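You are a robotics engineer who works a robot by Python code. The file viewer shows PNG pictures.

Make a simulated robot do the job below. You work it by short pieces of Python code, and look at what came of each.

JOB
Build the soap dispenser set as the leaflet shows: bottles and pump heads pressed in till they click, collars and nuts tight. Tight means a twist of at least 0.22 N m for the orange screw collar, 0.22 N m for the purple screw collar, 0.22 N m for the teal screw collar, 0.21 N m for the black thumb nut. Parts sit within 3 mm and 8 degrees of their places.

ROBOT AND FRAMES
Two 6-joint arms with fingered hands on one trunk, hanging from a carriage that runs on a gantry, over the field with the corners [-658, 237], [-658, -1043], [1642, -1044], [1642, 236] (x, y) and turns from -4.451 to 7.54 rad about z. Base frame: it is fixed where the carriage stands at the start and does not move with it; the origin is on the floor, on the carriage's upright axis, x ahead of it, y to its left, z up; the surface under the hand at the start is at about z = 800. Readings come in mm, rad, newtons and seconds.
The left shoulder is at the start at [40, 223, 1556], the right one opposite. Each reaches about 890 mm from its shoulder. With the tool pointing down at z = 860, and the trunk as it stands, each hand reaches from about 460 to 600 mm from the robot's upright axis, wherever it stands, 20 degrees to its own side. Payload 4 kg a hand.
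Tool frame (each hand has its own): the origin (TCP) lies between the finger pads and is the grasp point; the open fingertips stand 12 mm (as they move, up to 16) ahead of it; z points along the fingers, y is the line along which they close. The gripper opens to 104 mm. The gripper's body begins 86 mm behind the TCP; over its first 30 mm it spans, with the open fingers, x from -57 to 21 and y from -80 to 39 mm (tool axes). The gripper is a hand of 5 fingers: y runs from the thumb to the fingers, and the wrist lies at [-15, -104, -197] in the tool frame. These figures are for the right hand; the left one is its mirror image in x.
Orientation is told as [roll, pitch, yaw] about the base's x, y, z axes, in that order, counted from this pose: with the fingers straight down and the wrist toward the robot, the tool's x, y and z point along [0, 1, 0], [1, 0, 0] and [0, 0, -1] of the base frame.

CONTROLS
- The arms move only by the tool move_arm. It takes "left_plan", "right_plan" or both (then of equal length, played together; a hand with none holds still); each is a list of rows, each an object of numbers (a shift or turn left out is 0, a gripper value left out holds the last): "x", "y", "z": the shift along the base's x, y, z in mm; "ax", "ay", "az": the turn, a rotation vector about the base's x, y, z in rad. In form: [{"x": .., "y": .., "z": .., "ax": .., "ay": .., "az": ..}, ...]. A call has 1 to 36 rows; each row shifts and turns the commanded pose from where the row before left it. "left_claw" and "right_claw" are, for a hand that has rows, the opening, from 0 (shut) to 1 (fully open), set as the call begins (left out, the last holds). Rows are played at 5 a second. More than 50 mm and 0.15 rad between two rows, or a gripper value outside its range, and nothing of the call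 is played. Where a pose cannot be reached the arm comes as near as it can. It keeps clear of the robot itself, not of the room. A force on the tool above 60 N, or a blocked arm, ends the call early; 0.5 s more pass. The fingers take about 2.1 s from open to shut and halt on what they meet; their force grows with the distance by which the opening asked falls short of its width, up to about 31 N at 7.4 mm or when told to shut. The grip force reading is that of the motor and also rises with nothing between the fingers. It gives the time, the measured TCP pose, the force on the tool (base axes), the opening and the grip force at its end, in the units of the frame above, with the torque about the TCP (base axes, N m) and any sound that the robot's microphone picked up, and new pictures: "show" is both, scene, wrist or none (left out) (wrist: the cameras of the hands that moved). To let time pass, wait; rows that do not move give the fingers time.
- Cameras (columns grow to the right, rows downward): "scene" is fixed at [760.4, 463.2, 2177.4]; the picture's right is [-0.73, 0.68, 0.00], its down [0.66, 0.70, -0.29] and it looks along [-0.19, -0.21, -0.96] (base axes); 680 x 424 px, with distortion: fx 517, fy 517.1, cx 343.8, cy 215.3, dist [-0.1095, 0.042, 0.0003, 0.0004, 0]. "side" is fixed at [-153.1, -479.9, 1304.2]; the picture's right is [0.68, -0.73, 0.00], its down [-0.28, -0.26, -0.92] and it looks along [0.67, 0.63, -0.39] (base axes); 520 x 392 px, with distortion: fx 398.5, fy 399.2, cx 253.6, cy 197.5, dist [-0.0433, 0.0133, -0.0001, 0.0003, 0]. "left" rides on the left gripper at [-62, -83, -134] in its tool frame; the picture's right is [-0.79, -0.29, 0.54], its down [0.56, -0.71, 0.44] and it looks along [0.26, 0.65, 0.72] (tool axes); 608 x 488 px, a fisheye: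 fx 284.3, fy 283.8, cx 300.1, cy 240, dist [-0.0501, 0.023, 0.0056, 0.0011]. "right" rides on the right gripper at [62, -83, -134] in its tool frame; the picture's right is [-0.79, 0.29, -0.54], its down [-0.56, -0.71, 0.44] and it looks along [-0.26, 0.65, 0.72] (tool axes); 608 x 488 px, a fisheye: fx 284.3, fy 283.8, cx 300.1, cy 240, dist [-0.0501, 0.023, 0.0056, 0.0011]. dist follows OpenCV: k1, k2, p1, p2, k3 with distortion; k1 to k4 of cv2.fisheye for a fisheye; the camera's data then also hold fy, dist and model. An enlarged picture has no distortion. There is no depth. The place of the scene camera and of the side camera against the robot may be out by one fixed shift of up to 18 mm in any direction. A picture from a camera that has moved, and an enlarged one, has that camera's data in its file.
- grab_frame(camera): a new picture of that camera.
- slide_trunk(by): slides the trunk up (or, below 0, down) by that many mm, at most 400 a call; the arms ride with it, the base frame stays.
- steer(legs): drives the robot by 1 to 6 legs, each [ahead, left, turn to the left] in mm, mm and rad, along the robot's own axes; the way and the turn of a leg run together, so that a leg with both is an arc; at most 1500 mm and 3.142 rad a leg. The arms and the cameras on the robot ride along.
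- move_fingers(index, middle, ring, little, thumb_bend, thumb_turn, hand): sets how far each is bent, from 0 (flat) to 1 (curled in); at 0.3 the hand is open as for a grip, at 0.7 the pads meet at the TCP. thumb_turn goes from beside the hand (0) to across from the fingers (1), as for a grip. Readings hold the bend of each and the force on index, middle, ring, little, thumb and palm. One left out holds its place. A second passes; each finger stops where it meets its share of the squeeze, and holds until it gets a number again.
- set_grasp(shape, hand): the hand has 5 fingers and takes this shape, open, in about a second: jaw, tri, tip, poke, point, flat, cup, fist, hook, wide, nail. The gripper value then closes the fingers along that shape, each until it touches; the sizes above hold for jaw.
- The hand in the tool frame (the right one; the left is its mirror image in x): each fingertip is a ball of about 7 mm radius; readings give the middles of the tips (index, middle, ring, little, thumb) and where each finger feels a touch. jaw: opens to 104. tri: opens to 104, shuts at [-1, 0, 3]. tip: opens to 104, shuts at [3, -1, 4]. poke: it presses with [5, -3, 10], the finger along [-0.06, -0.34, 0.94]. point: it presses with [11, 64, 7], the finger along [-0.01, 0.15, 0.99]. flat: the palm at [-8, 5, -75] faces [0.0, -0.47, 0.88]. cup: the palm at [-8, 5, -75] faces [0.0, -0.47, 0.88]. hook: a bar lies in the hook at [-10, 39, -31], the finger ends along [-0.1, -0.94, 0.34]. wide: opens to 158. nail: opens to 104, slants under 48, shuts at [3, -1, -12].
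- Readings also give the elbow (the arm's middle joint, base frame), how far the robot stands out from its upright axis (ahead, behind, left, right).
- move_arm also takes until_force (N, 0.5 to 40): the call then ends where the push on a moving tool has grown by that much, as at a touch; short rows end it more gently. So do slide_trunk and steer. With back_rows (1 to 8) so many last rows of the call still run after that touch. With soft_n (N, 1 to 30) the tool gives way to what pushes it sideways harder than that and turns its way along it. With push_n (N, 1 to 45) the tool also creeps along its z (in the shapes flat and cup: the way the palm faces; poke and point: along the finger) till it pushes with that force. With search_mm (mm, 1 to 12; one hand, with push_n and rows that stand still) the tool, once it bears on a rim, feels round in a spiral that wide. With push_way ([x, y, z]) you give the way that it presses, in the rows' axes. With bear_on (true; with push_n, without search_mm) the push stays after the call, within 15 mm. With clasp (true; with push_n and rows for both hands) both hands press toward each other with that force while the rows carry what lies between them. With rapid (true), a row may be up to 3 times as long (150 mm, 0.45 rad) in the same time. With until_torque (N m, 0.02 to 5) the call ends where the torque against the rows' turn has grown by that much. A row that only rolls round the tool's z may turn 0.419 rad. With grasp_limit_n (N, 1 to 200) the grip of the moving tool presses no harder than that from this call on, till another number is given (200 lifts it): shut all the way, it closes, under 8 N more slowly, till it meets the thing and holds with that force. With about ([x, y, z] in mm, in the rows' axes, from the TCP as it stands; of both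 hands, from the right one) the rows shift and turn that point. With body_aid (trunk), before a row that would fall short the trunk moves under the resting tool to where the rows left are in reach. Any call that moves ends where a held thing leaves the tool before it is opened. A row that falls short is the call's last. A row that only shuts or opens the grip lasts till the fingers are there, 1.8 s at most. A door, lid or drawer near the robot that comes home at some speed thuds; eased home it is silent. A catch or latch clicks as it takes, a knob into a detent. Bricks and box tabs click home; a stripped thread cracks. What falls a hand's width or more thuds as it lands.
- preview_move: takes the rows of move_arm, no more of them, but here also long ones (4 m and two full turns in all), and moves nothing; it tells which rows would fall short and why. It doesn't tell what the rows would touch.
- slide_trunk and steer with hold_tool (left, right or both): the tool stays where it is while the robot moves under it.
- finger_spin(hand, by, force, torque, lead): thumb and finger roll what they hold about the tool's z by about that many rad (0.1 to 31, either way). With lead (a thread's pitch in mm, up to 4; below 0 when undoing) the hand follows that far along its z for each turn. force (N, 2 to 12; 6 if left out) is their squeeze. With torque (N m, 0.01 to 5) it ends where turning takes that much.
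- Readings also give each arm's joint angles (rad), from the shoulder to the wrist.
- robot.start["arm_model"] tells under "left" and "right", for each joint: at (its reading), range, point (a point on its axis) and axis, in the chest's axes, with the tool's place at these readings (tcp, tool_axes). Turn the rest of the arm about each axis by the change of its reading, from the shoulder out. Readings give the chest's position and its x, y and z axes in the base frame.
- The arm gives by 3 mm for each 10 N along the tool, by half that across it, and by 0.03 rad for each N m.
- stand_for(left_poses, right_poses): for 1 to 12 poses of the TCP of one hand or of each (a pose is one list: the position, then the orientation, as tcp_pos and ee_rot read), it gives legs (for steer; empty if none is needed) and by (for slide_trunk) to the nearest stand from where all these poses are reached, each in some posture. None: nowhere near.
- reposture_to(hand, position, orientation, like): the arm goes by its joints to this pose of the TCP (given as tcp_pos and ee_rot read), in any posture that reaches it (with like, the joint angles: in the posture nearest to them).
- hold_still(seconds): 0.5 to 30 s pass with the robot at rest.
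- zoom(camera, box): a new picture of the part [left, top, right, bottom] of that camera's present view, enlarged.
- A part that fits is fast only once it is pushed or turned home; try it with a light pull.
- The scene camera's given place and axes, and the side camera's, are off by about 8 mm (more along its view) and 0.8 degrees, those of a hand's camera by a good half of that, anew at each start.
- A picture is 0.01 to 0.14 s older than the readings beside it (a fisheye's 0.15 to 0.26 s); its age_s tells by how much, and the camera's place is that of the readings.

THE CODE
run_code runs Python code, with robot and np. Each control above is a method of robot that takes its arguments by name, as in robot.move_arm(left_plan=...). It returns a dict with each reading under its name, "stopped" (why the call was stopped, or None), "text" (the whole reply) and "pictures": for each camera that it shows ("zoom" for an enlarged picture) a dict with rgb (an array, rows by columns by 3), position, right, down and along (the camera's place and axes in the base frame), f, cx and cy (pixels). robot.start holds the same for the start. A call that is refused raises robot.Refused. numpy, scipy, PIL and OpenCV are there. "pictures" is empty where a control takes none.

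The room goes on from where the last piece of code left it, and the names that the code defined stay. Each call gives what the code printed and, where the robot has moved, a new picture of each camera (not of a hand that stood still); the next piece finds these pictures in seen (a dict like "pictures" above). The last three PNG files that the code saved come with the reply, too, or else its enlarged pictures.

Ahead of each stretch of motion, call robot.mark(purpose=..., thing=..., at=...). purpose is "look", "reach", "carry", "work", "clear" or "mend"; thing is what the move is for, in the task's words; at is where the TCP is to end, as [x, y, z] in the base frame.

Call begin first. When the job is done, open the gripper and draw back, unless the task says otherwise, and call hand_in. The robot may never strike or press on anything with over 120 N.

Request:
begin()

```text
The code runs in /workdir/runs/start0.
time_s: 0.0
left_tcp_pos: [321.8, 313.4, 1053.4]
left_ee_rot: [-0.001, -0.001, 0.0]
left_force: [0.4, -0.6, 0.6]
left_moment: [-0.02, -0.04, 0.0]
left_gripper_width: 103.7
left_finger_force: 0.0
left_shape: jaw
left_bend: [0.3, 0.3, 0.3, 0.3, 0.3, 0.98]
left_finger forces: [0.0, 0.1, 0.0, 0.1, 0.0, 0.0]
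left_fingertips: [[-11.5, 58.2, 2.7], [9.6, 58.8, 3.5], [30.5, 58.9, 0.7], [54.7, 55.1, -17.5], [-0.3, -59.6, 2.9]]
left_joint angles: [-0.515, 0.23, 0.0, 2.175, 0.108, -1.009, 0.154]
left_elbow: [-99.0, 302.2, 1252.1]
right_tcp_pos: [619.6, 50.0, 981.8]
right_ee_rot: [-0.001, -0.001, 0.0]
right_force: [0.6, 0.5, -0.5]
right_moment: [0.0, 0.02, 0.04]
right_gripper_width: 103.5
right_finger_force: 0.0
right_shape: jaw
right_bend: [0.3, 0.3, 0.3, 0.3, 0.3, 0.98]
right_finger forces: [0.1, 0.0, 0.0, 0.0, 0.0, 0.0]
right_fingertips: [[10.3, 58.8, 3.7], [-9.6, 59.4, 4.2], [-31.3, 59.3, 0.0], [-55.3, 54.2, -19.3], [0.0, -60.2, 1.6]]
right_joint angles: [0.717, -0.328, 0.0, 0.463, 2.557, 0.621, -2.623]
right_elbow: [276.9, -111.5, 1333.5]
trunk travel left (down, up): [-729.0, 71.0]
robot x, y, heading: [-2.0, -0.6, -0.003]
stands out: [697.0, 162.0, 376.0, 293.0]
chest position: [0.2, -0.3, 1556.8]
chest axes: [[1.0, 0.0, 0.0], [0.0, 1.0, 0.0], [0.0, 0.0, 1.0]]
at 0 s; pictures: scene, right, left, side
```

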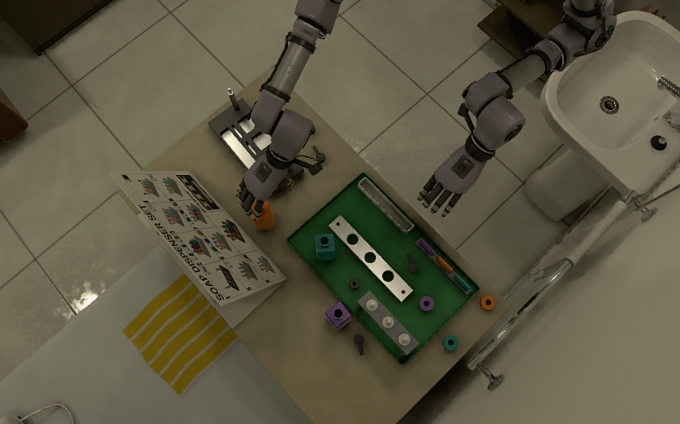

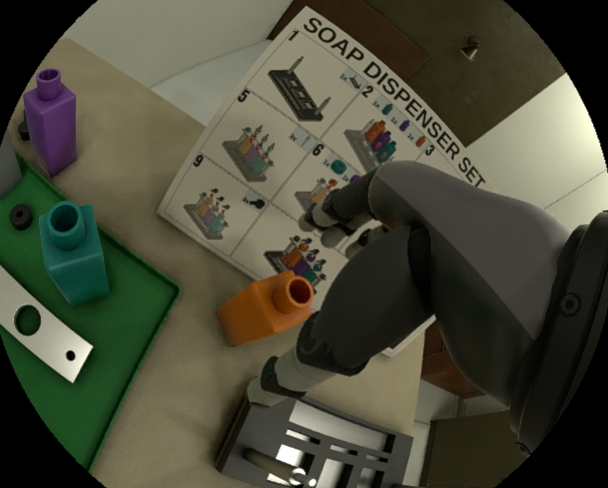

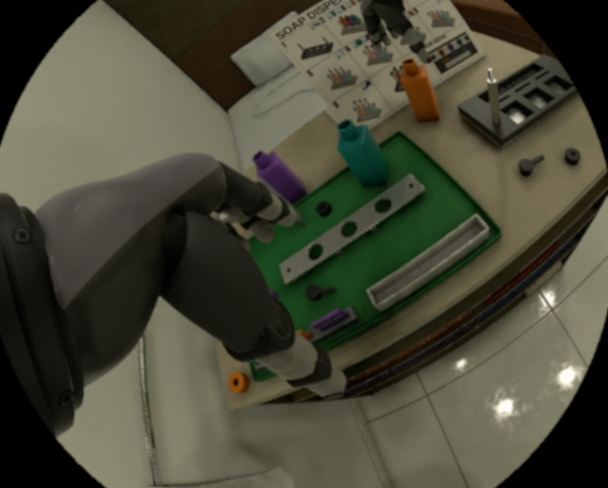

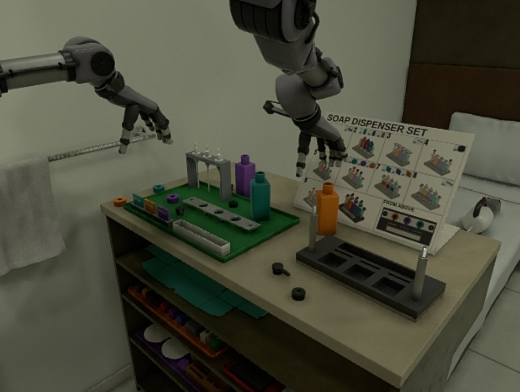

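```python
from PIL import Image
import cv2
print(robot.start.keys())
print({k:(v if k!='rgb' else v.shape) for k,v in robot.start['pictures']['side'].items()})
r=robot.zoom(camera='side',box=[295,105,480,255])
r=robot.zoom(camera='scene',box=[105,160,295,315])
r=robot.zoom(camera='right',box=[150,0,490,300])
```

```text
dict_keys(['stopped', 'text', 'time_s', 'left_tcp_pos', 'left_ee_rot', 'left_force', 'left_moment', 'left_gripper_width', 'left_finger_force', 'left_shape', 'left_bend', 'left_finger forces', 'left_fingertips', 'left_joint angles', 'left_elbow', 'right_tcp_pos', 'right_ee_rot', 'right_force', 'right_moment', 'right_gripper_width', 'right_finger_force', 'right_shape', 'right_bend', 'right_finger forces', 'right_fingertips', 'right_joint angles', 'right_elbow', 'trunk travel left (down, up)', 'robot x, y, heading', 'stands out', 'chest position', 'chest axes', 'pictures', 'arm_model'])
{'position': array([-153.1, -479.9, 1304.2]), 'right': array([ 0.6822, -0.7312,  0.    ]), 'down': array([-0.2829, -0.2639, -0.9221]), 'along': array([ 0.6743,  0.629 , -0.3869]), 'f': 398.5, 'cx': 253.6, 'cy': 197.5, 'fy': 399.2, 'dist': array([-0.0433,  0.0133, -0.0001,  0.0003,  0.    ]), 'model': 'radial', 'age_s': 0.047, 'rgb': (392, 520, 3)}
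at 0 s; pictures: 002_zoom.png, 003_zoom.png, 004_zoom.png
```

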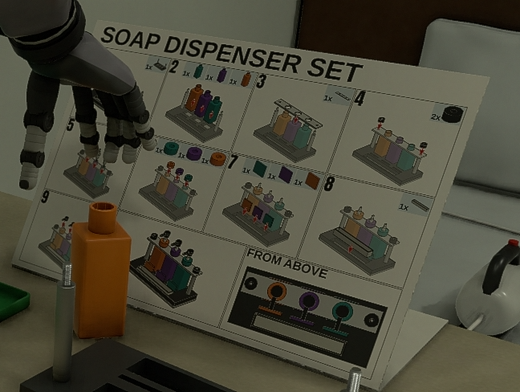

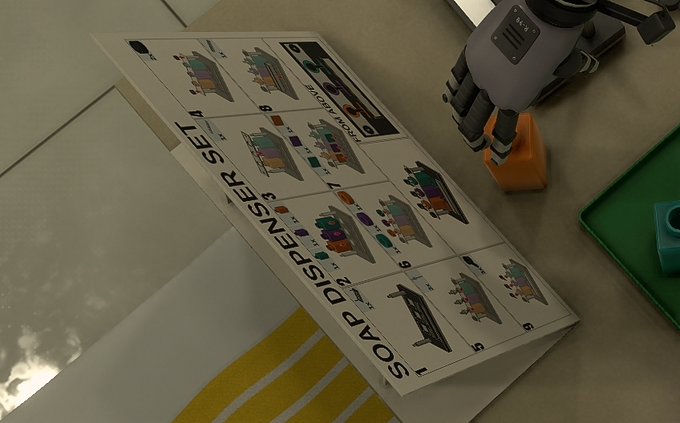

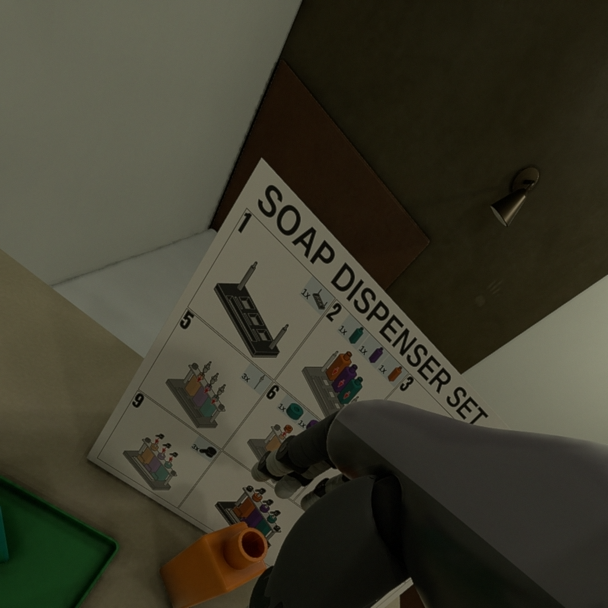

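```python
def enh(rgb,g=0.7,gain=1.0):
    a=rgb.astype(np.float32)/255
    a=np.clip(a*gain/np.percentile(a,99.5),0,1)**g
    return (a*255).astype(np.uint8)
def Z(cam,box):
    r=robot.zoom(camera=cam,box=[int(round(b)) for b in box]); return r['pictures']['zoom']
def save(name,rgb,s=1):
    im=Image.fromarray(rgb)
    if s!=1: im=im.resize((int(im.width*s),int(im.height*s)),Image.LANCZOS)
    im.save(name)
p=Z('side',[345,120,410,169]); save('a.png',enh(p['rgb']),2)
p=Z('side',[405,132,470,181]); save('b.png',enh(p['rgb']),2)
p=Z('side',[372,190,442,243]); save('c.png',enh(p['rgb']),2)
print({k:(v if k!='rgb' else v.shape) for k,v in p.items()})
```

```text
{'position': array([-153.1, -479.9, 1304.2]), 'right': array([ 0.6822, -0.7312,  0.    ]), 'down': array([-0.2829, -0.2639, -0.9221]), 'along': array([ 0.6743,  0.629 , -0.3869]), 'f': 2906.9, 'cx': -867.0, 'cy': 55.8, 'age_s': 0.047, 'rgb': (392, 520, 3)}
at 0 s; pictures: a.png, b.png, c.png
```

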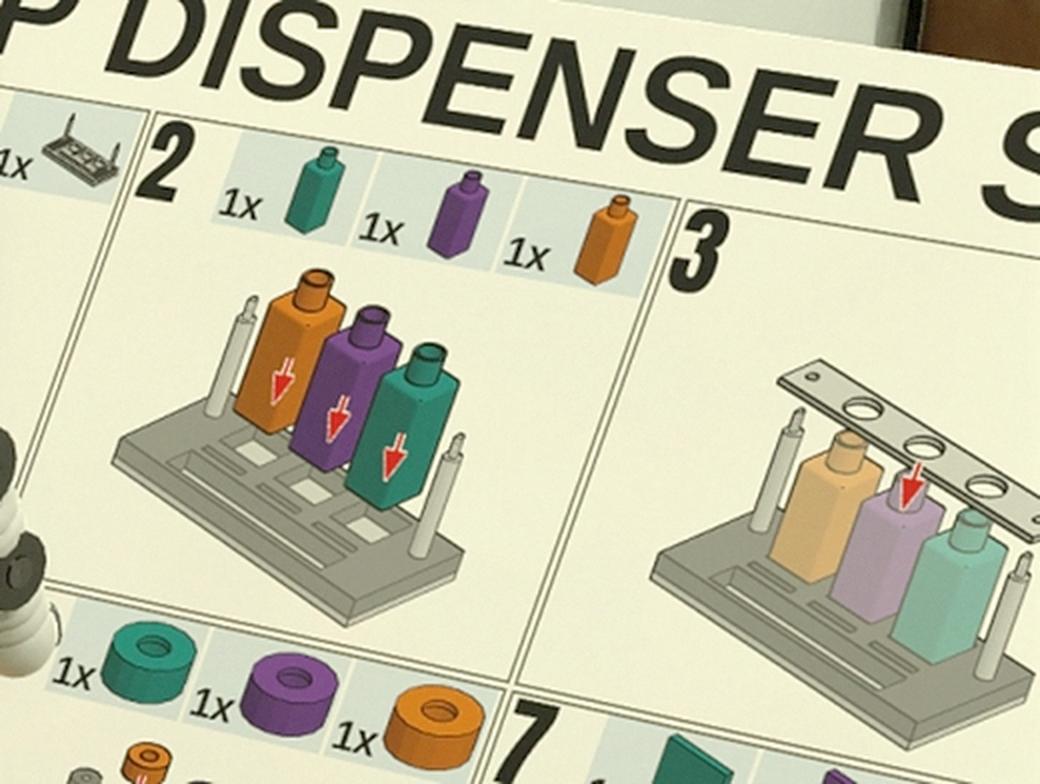

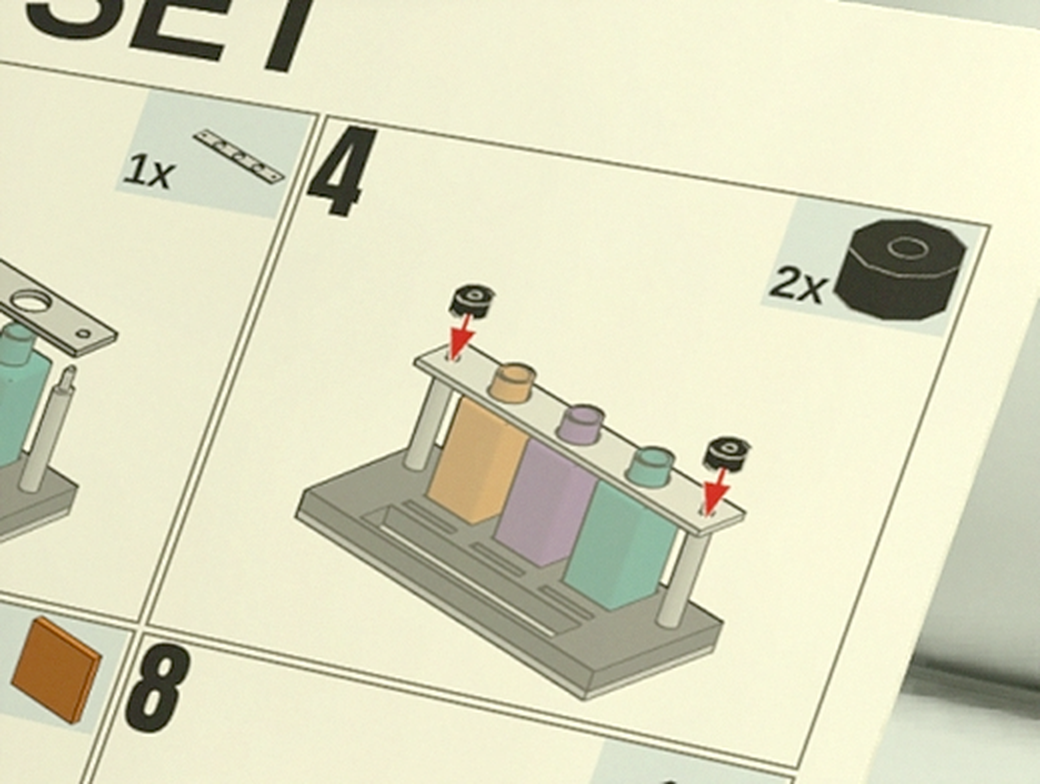

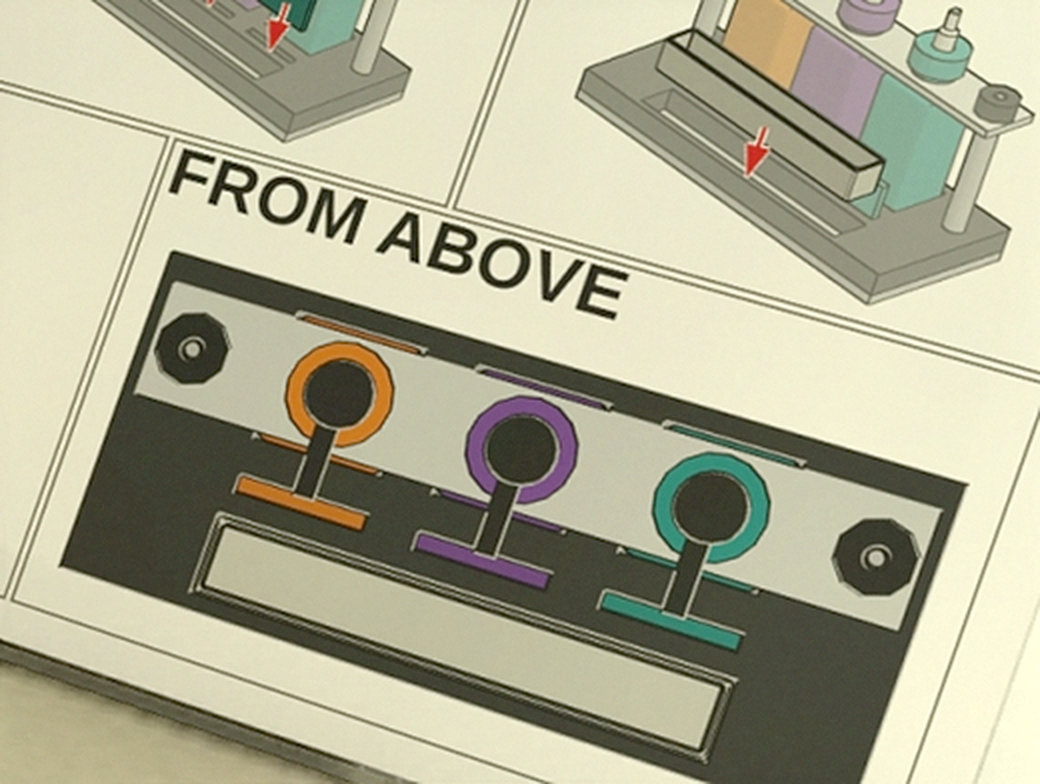

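```python
p=Z('side',[335,152,400,201]); save('a.png',enh(p['rgb']),2)
p=Z('side',[395,162,460,211]); save('b.png',enh(p['rgb']),2)
p=Z('side',[322,183,387,232]); save('c.png',enh(p['rgb']),2)
```

```text
at 0 s; pictures: a.png, b.png, c.png
```

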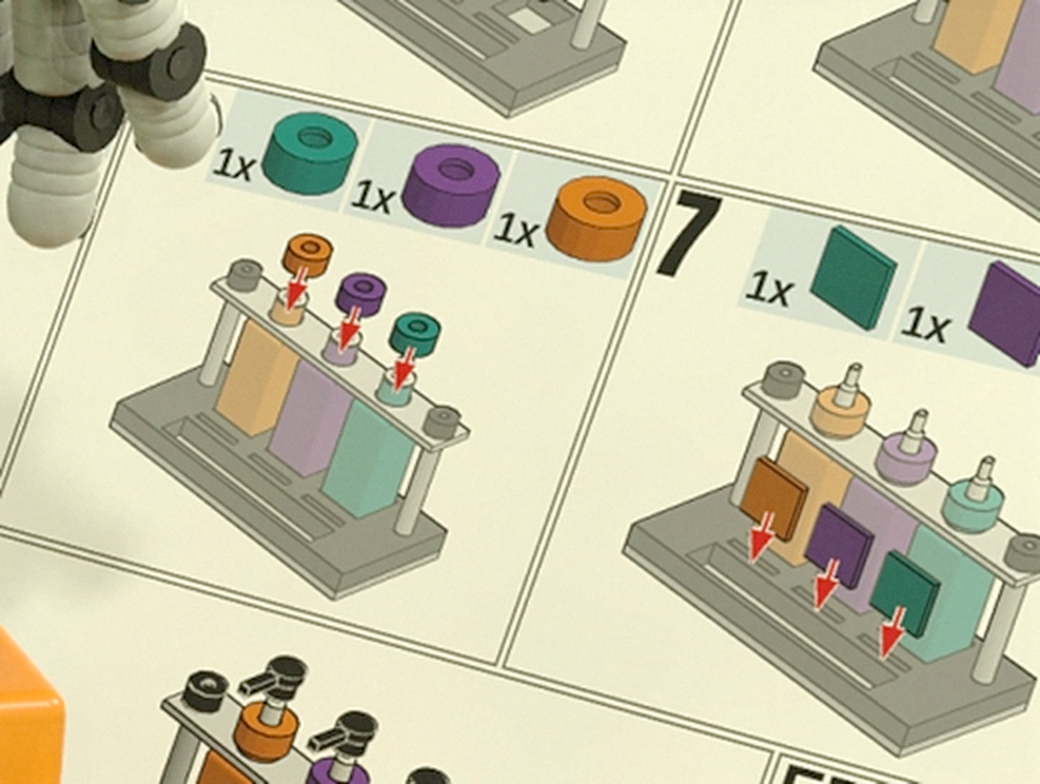

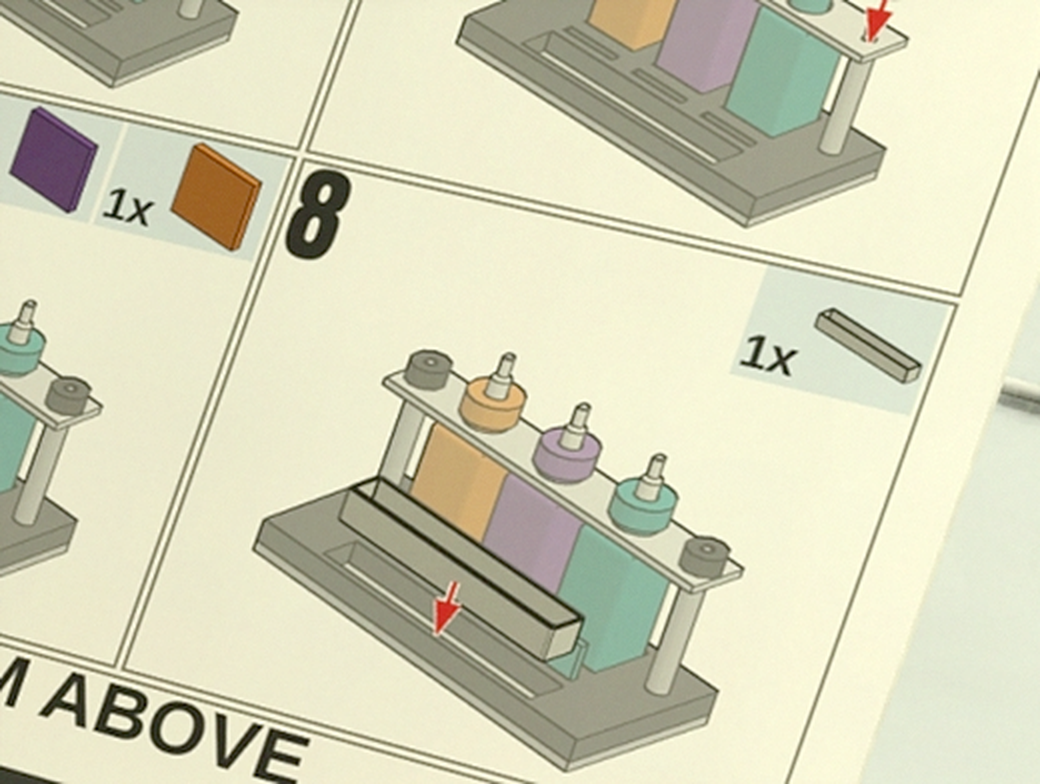

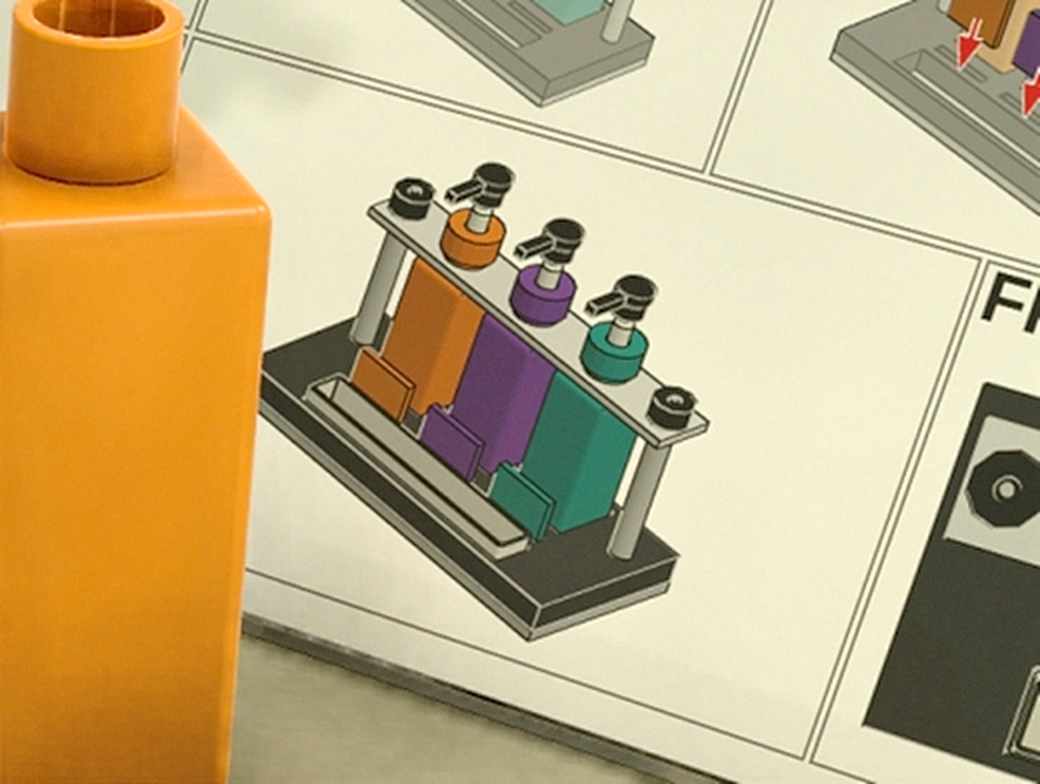

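```python
p=Z('right',[255,25,365,135]); save('a.png',enh(p['rgb']),1.6)
p=Z('right',[210,90,320,200]); save('b.png',enh(p['rgb']),1.6)
p=Z('right',[170,150,280,260]); save('c.png',enh(p['rgb']),1.6)
```

```text
at 0 s; pictures: a.png, b.png, c.png
```

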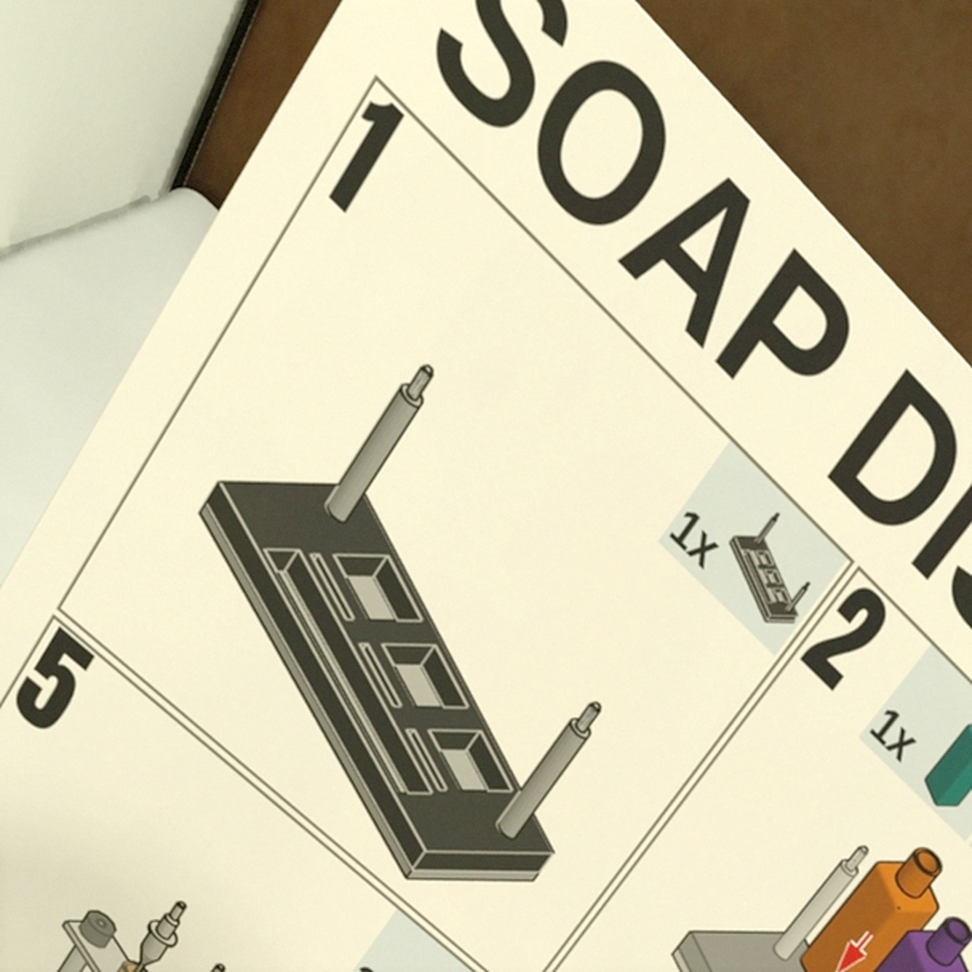

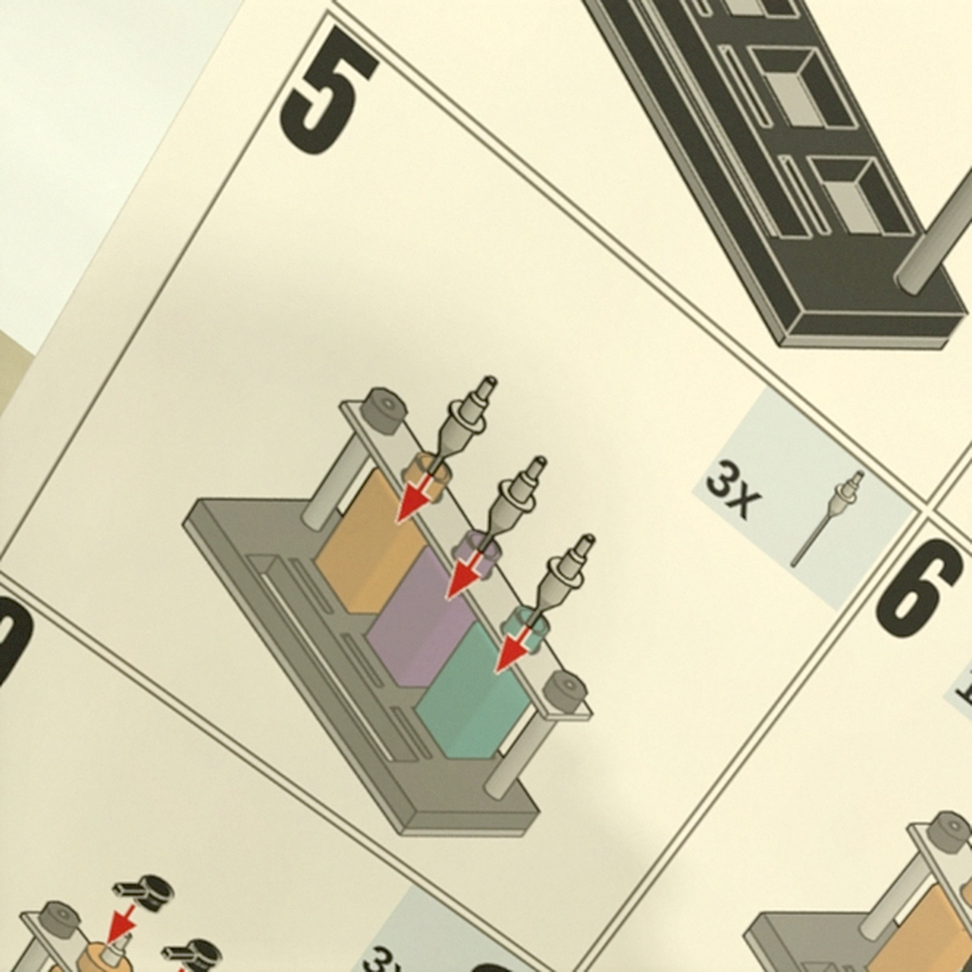

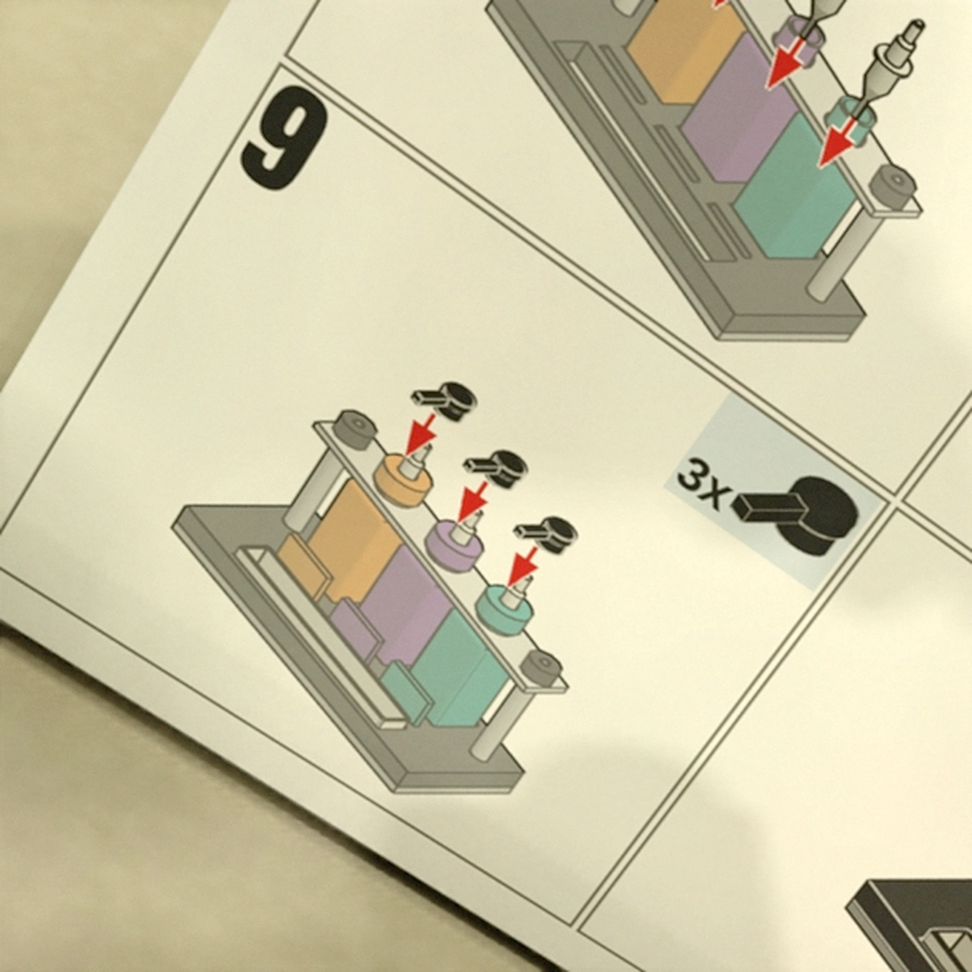

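```python
P={}
P['side_base']=p=Z('side',[262,200,462,350]); save('a.png',enh(p['rgb']),2)
P['side_tray']=p=Z('side',[105,130,305,280]); save('b.png',enh(p['rgb']),2)
P['scene_tray']=p=Z('scene',[240,165,560,365]); save('c.png',enh(p['rgb']),2)
```

```text
at 0 s; pictures: a.png, b.png, c.png
```

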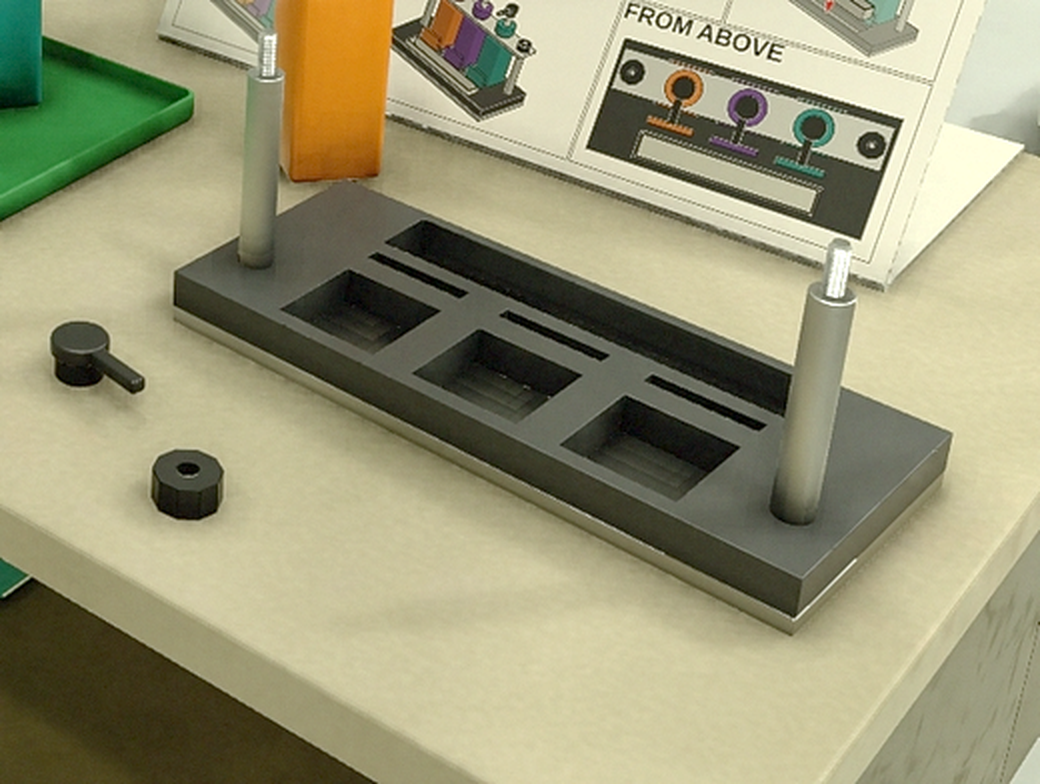

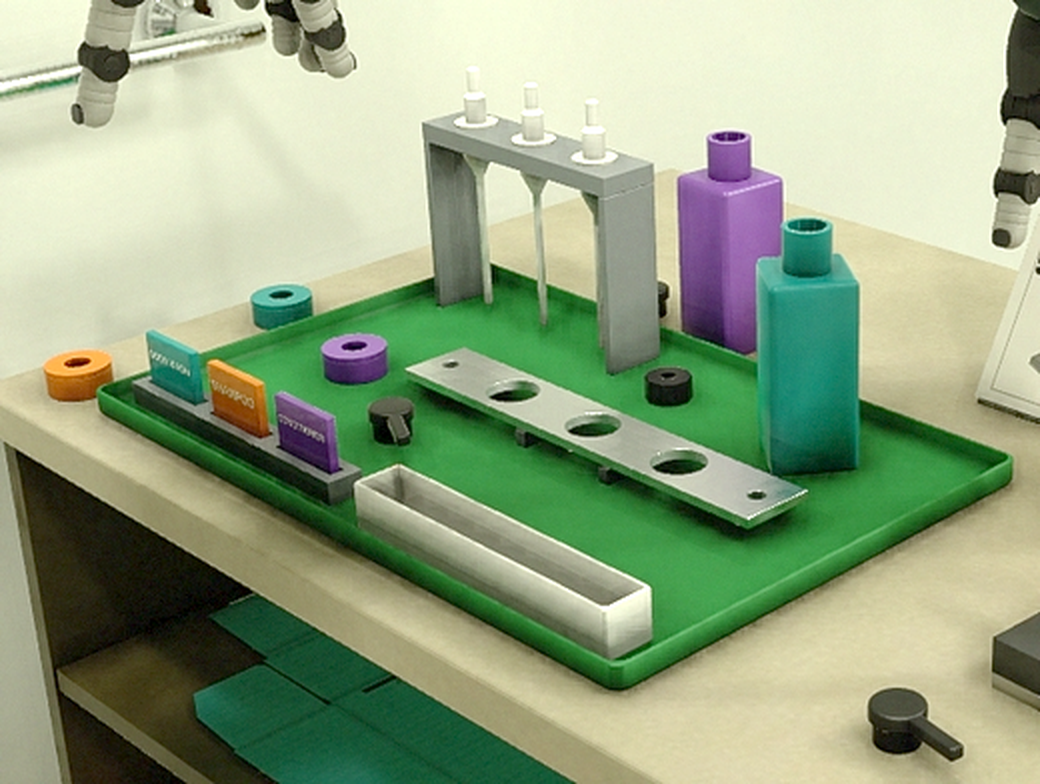

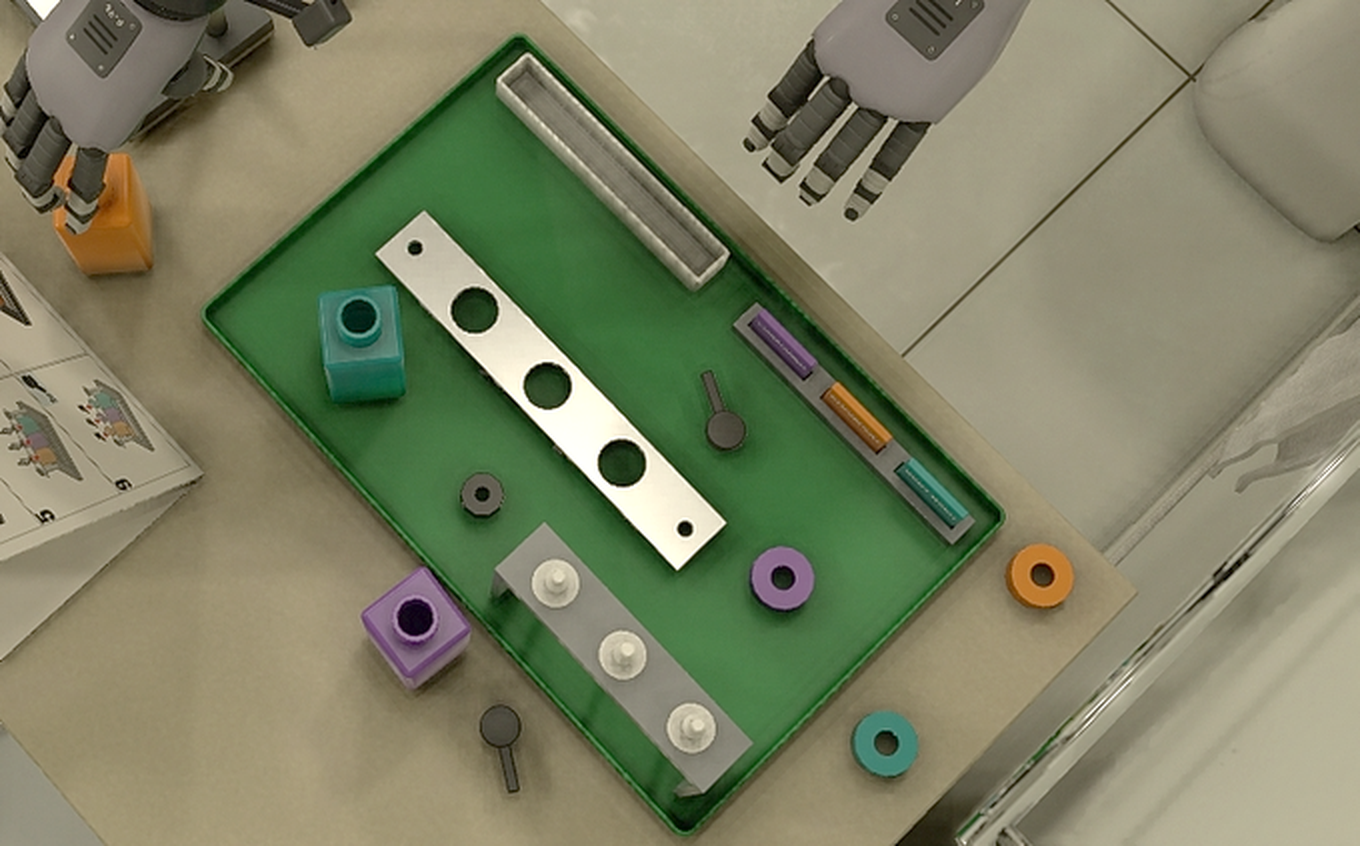

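```python
P['side_tiles']=p=Z('side',[108,180,188,240]); save('a.png',enh(p['rgb']),2)
P['side_pumps']=p=Z('side',[178,138,262,201]); save('b.png',enh(p['rgb']),2)
P['scene_tiles']=p=Z('scene',[395,230,508,300]); save('c.png',enh(p['rgb']),2)
p=Z('left',[440,40,600,200]); P['left_base']=p
print({k:(v if k!='rgb' else v.shape) for k,v in p.items()})
print({k:(v if k!='rgb' else v.shape) for k,v in robot.start['pictures']['left'].items()})
print(robot.start['arm_model'])
```

```text
{'position': array([ 238.3,  252.1, 1186.4]), 'right': array([-0.2895, -0.7886, -0.5424]), 'down': array([-0.7055,  0.5588, -0.4359]), 'along': array([ 0.6468,  0.2564, -0.7182]), 'f': 305.9, 'cx': -48.2, 'cy': 655.9, 'age_s': 0.241, 'rgb': (608, 608, 3)}
{'position': array([ 238.3,  252.1, 1186.4]), 'right': array([-0.2895, -0.7886, -0.5424]), 'down': array([-0.7055,  0.5588, -0.4359]), 'along': array([ 0.6468,  0.2564, -0.7182]), 'f': 284.3, 'cx': 300.1, 'cy': 240.0, 'fy': 283.8, 'dist': array([-0.0501,  0.023 ,  0.0056,  0.0011]), 'model': 'fisheye', 'age_s': 0.241, 'rgb': (488, 608, 3)}
{'left': {'at': [-0.51417, 0.23021, 0.0, 2.1752, 0.10804, -1.00828, 0.15376], 'range': [[-1.15192, 2.96706], [-0.40143, 2.56563], [0.0, 0.0], [0.03491, 2.51327], [-2.86234, 2.86234], [-2.00713, 2.00713], [-3.00197, 3.00197]], 'point': [[40.0, 152.3, 0.0], [40.0, 223.0, 0.0], [-9.4, 246.5, -87.5], [-98.4, 301.5, -306.6], [2.3, 294.4, -328.6], [217.6, 329.0, -306.6], [250.7, 329.0, -350.5]], 'axis': [[0.0, -1.0, 0.0], [0.8707, 0.0, -0.4918], [0.0, 0.0, 0.0], [-0.1122, -0.9736, -0.1987], [-0.9886, 0.1297, -0.0771], [-0.1224, -0.9882, -0.0922], [-0.6018, 0.0, 0.7986]], 'slides': [False, False, False, False, False, False, False], 'tcp': [322.1, 314.0, -503.8], 'tool_axes': [[0.0, 1.0, 0.0], [1.0, 0.0, 0.0], [0.0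, 0.0, -1.0]]}, 'right': {'at': [0.71785, -0.32847, 0.0, 0.46251, 2.55638, 0.62169, -2.62306], 'range': [[-1.15192, 2.96706], [-0.40143, 2.56563], [0.0, 0.0], [0.03491, 2.51327], [-2.86234, 2.86234], [-2.00713, 2.00713], [-3.00197, 3.00197]], 'point': [[40.0, -152.4, 0.0], [40.0, -223.0, 0.0], [104.3, -189.7, -73.6], [277.0, -112.0, -225.4], [353.3, -79.1, -286.9], [516.2, 35.9, -378.0], [549.3, 35.9, -421.9]], 'axis': [[0.0, -1.0, 0.0], [-0.7533, 0.0, -0.6577], [0.0, 0.0, 0.0], [0.2122, -0.9465, -0.243], [0.8932, 0.2887, -0.3447], [-0.3958, 0.8685, -0.2983], [0.6019, 0.0, -0.7986]], 'slides': [False, False, False, False, False, False, False], 'tcp': [620.6, 50.9, -575.2], 'tool_axes': [[0.0, 1.0, 0.0], [1.0, 0.0, 0.0001], [0.0001, 0.0, -1.0]]}}
at 0 s; pictures: a.png, b.png, c.png
```

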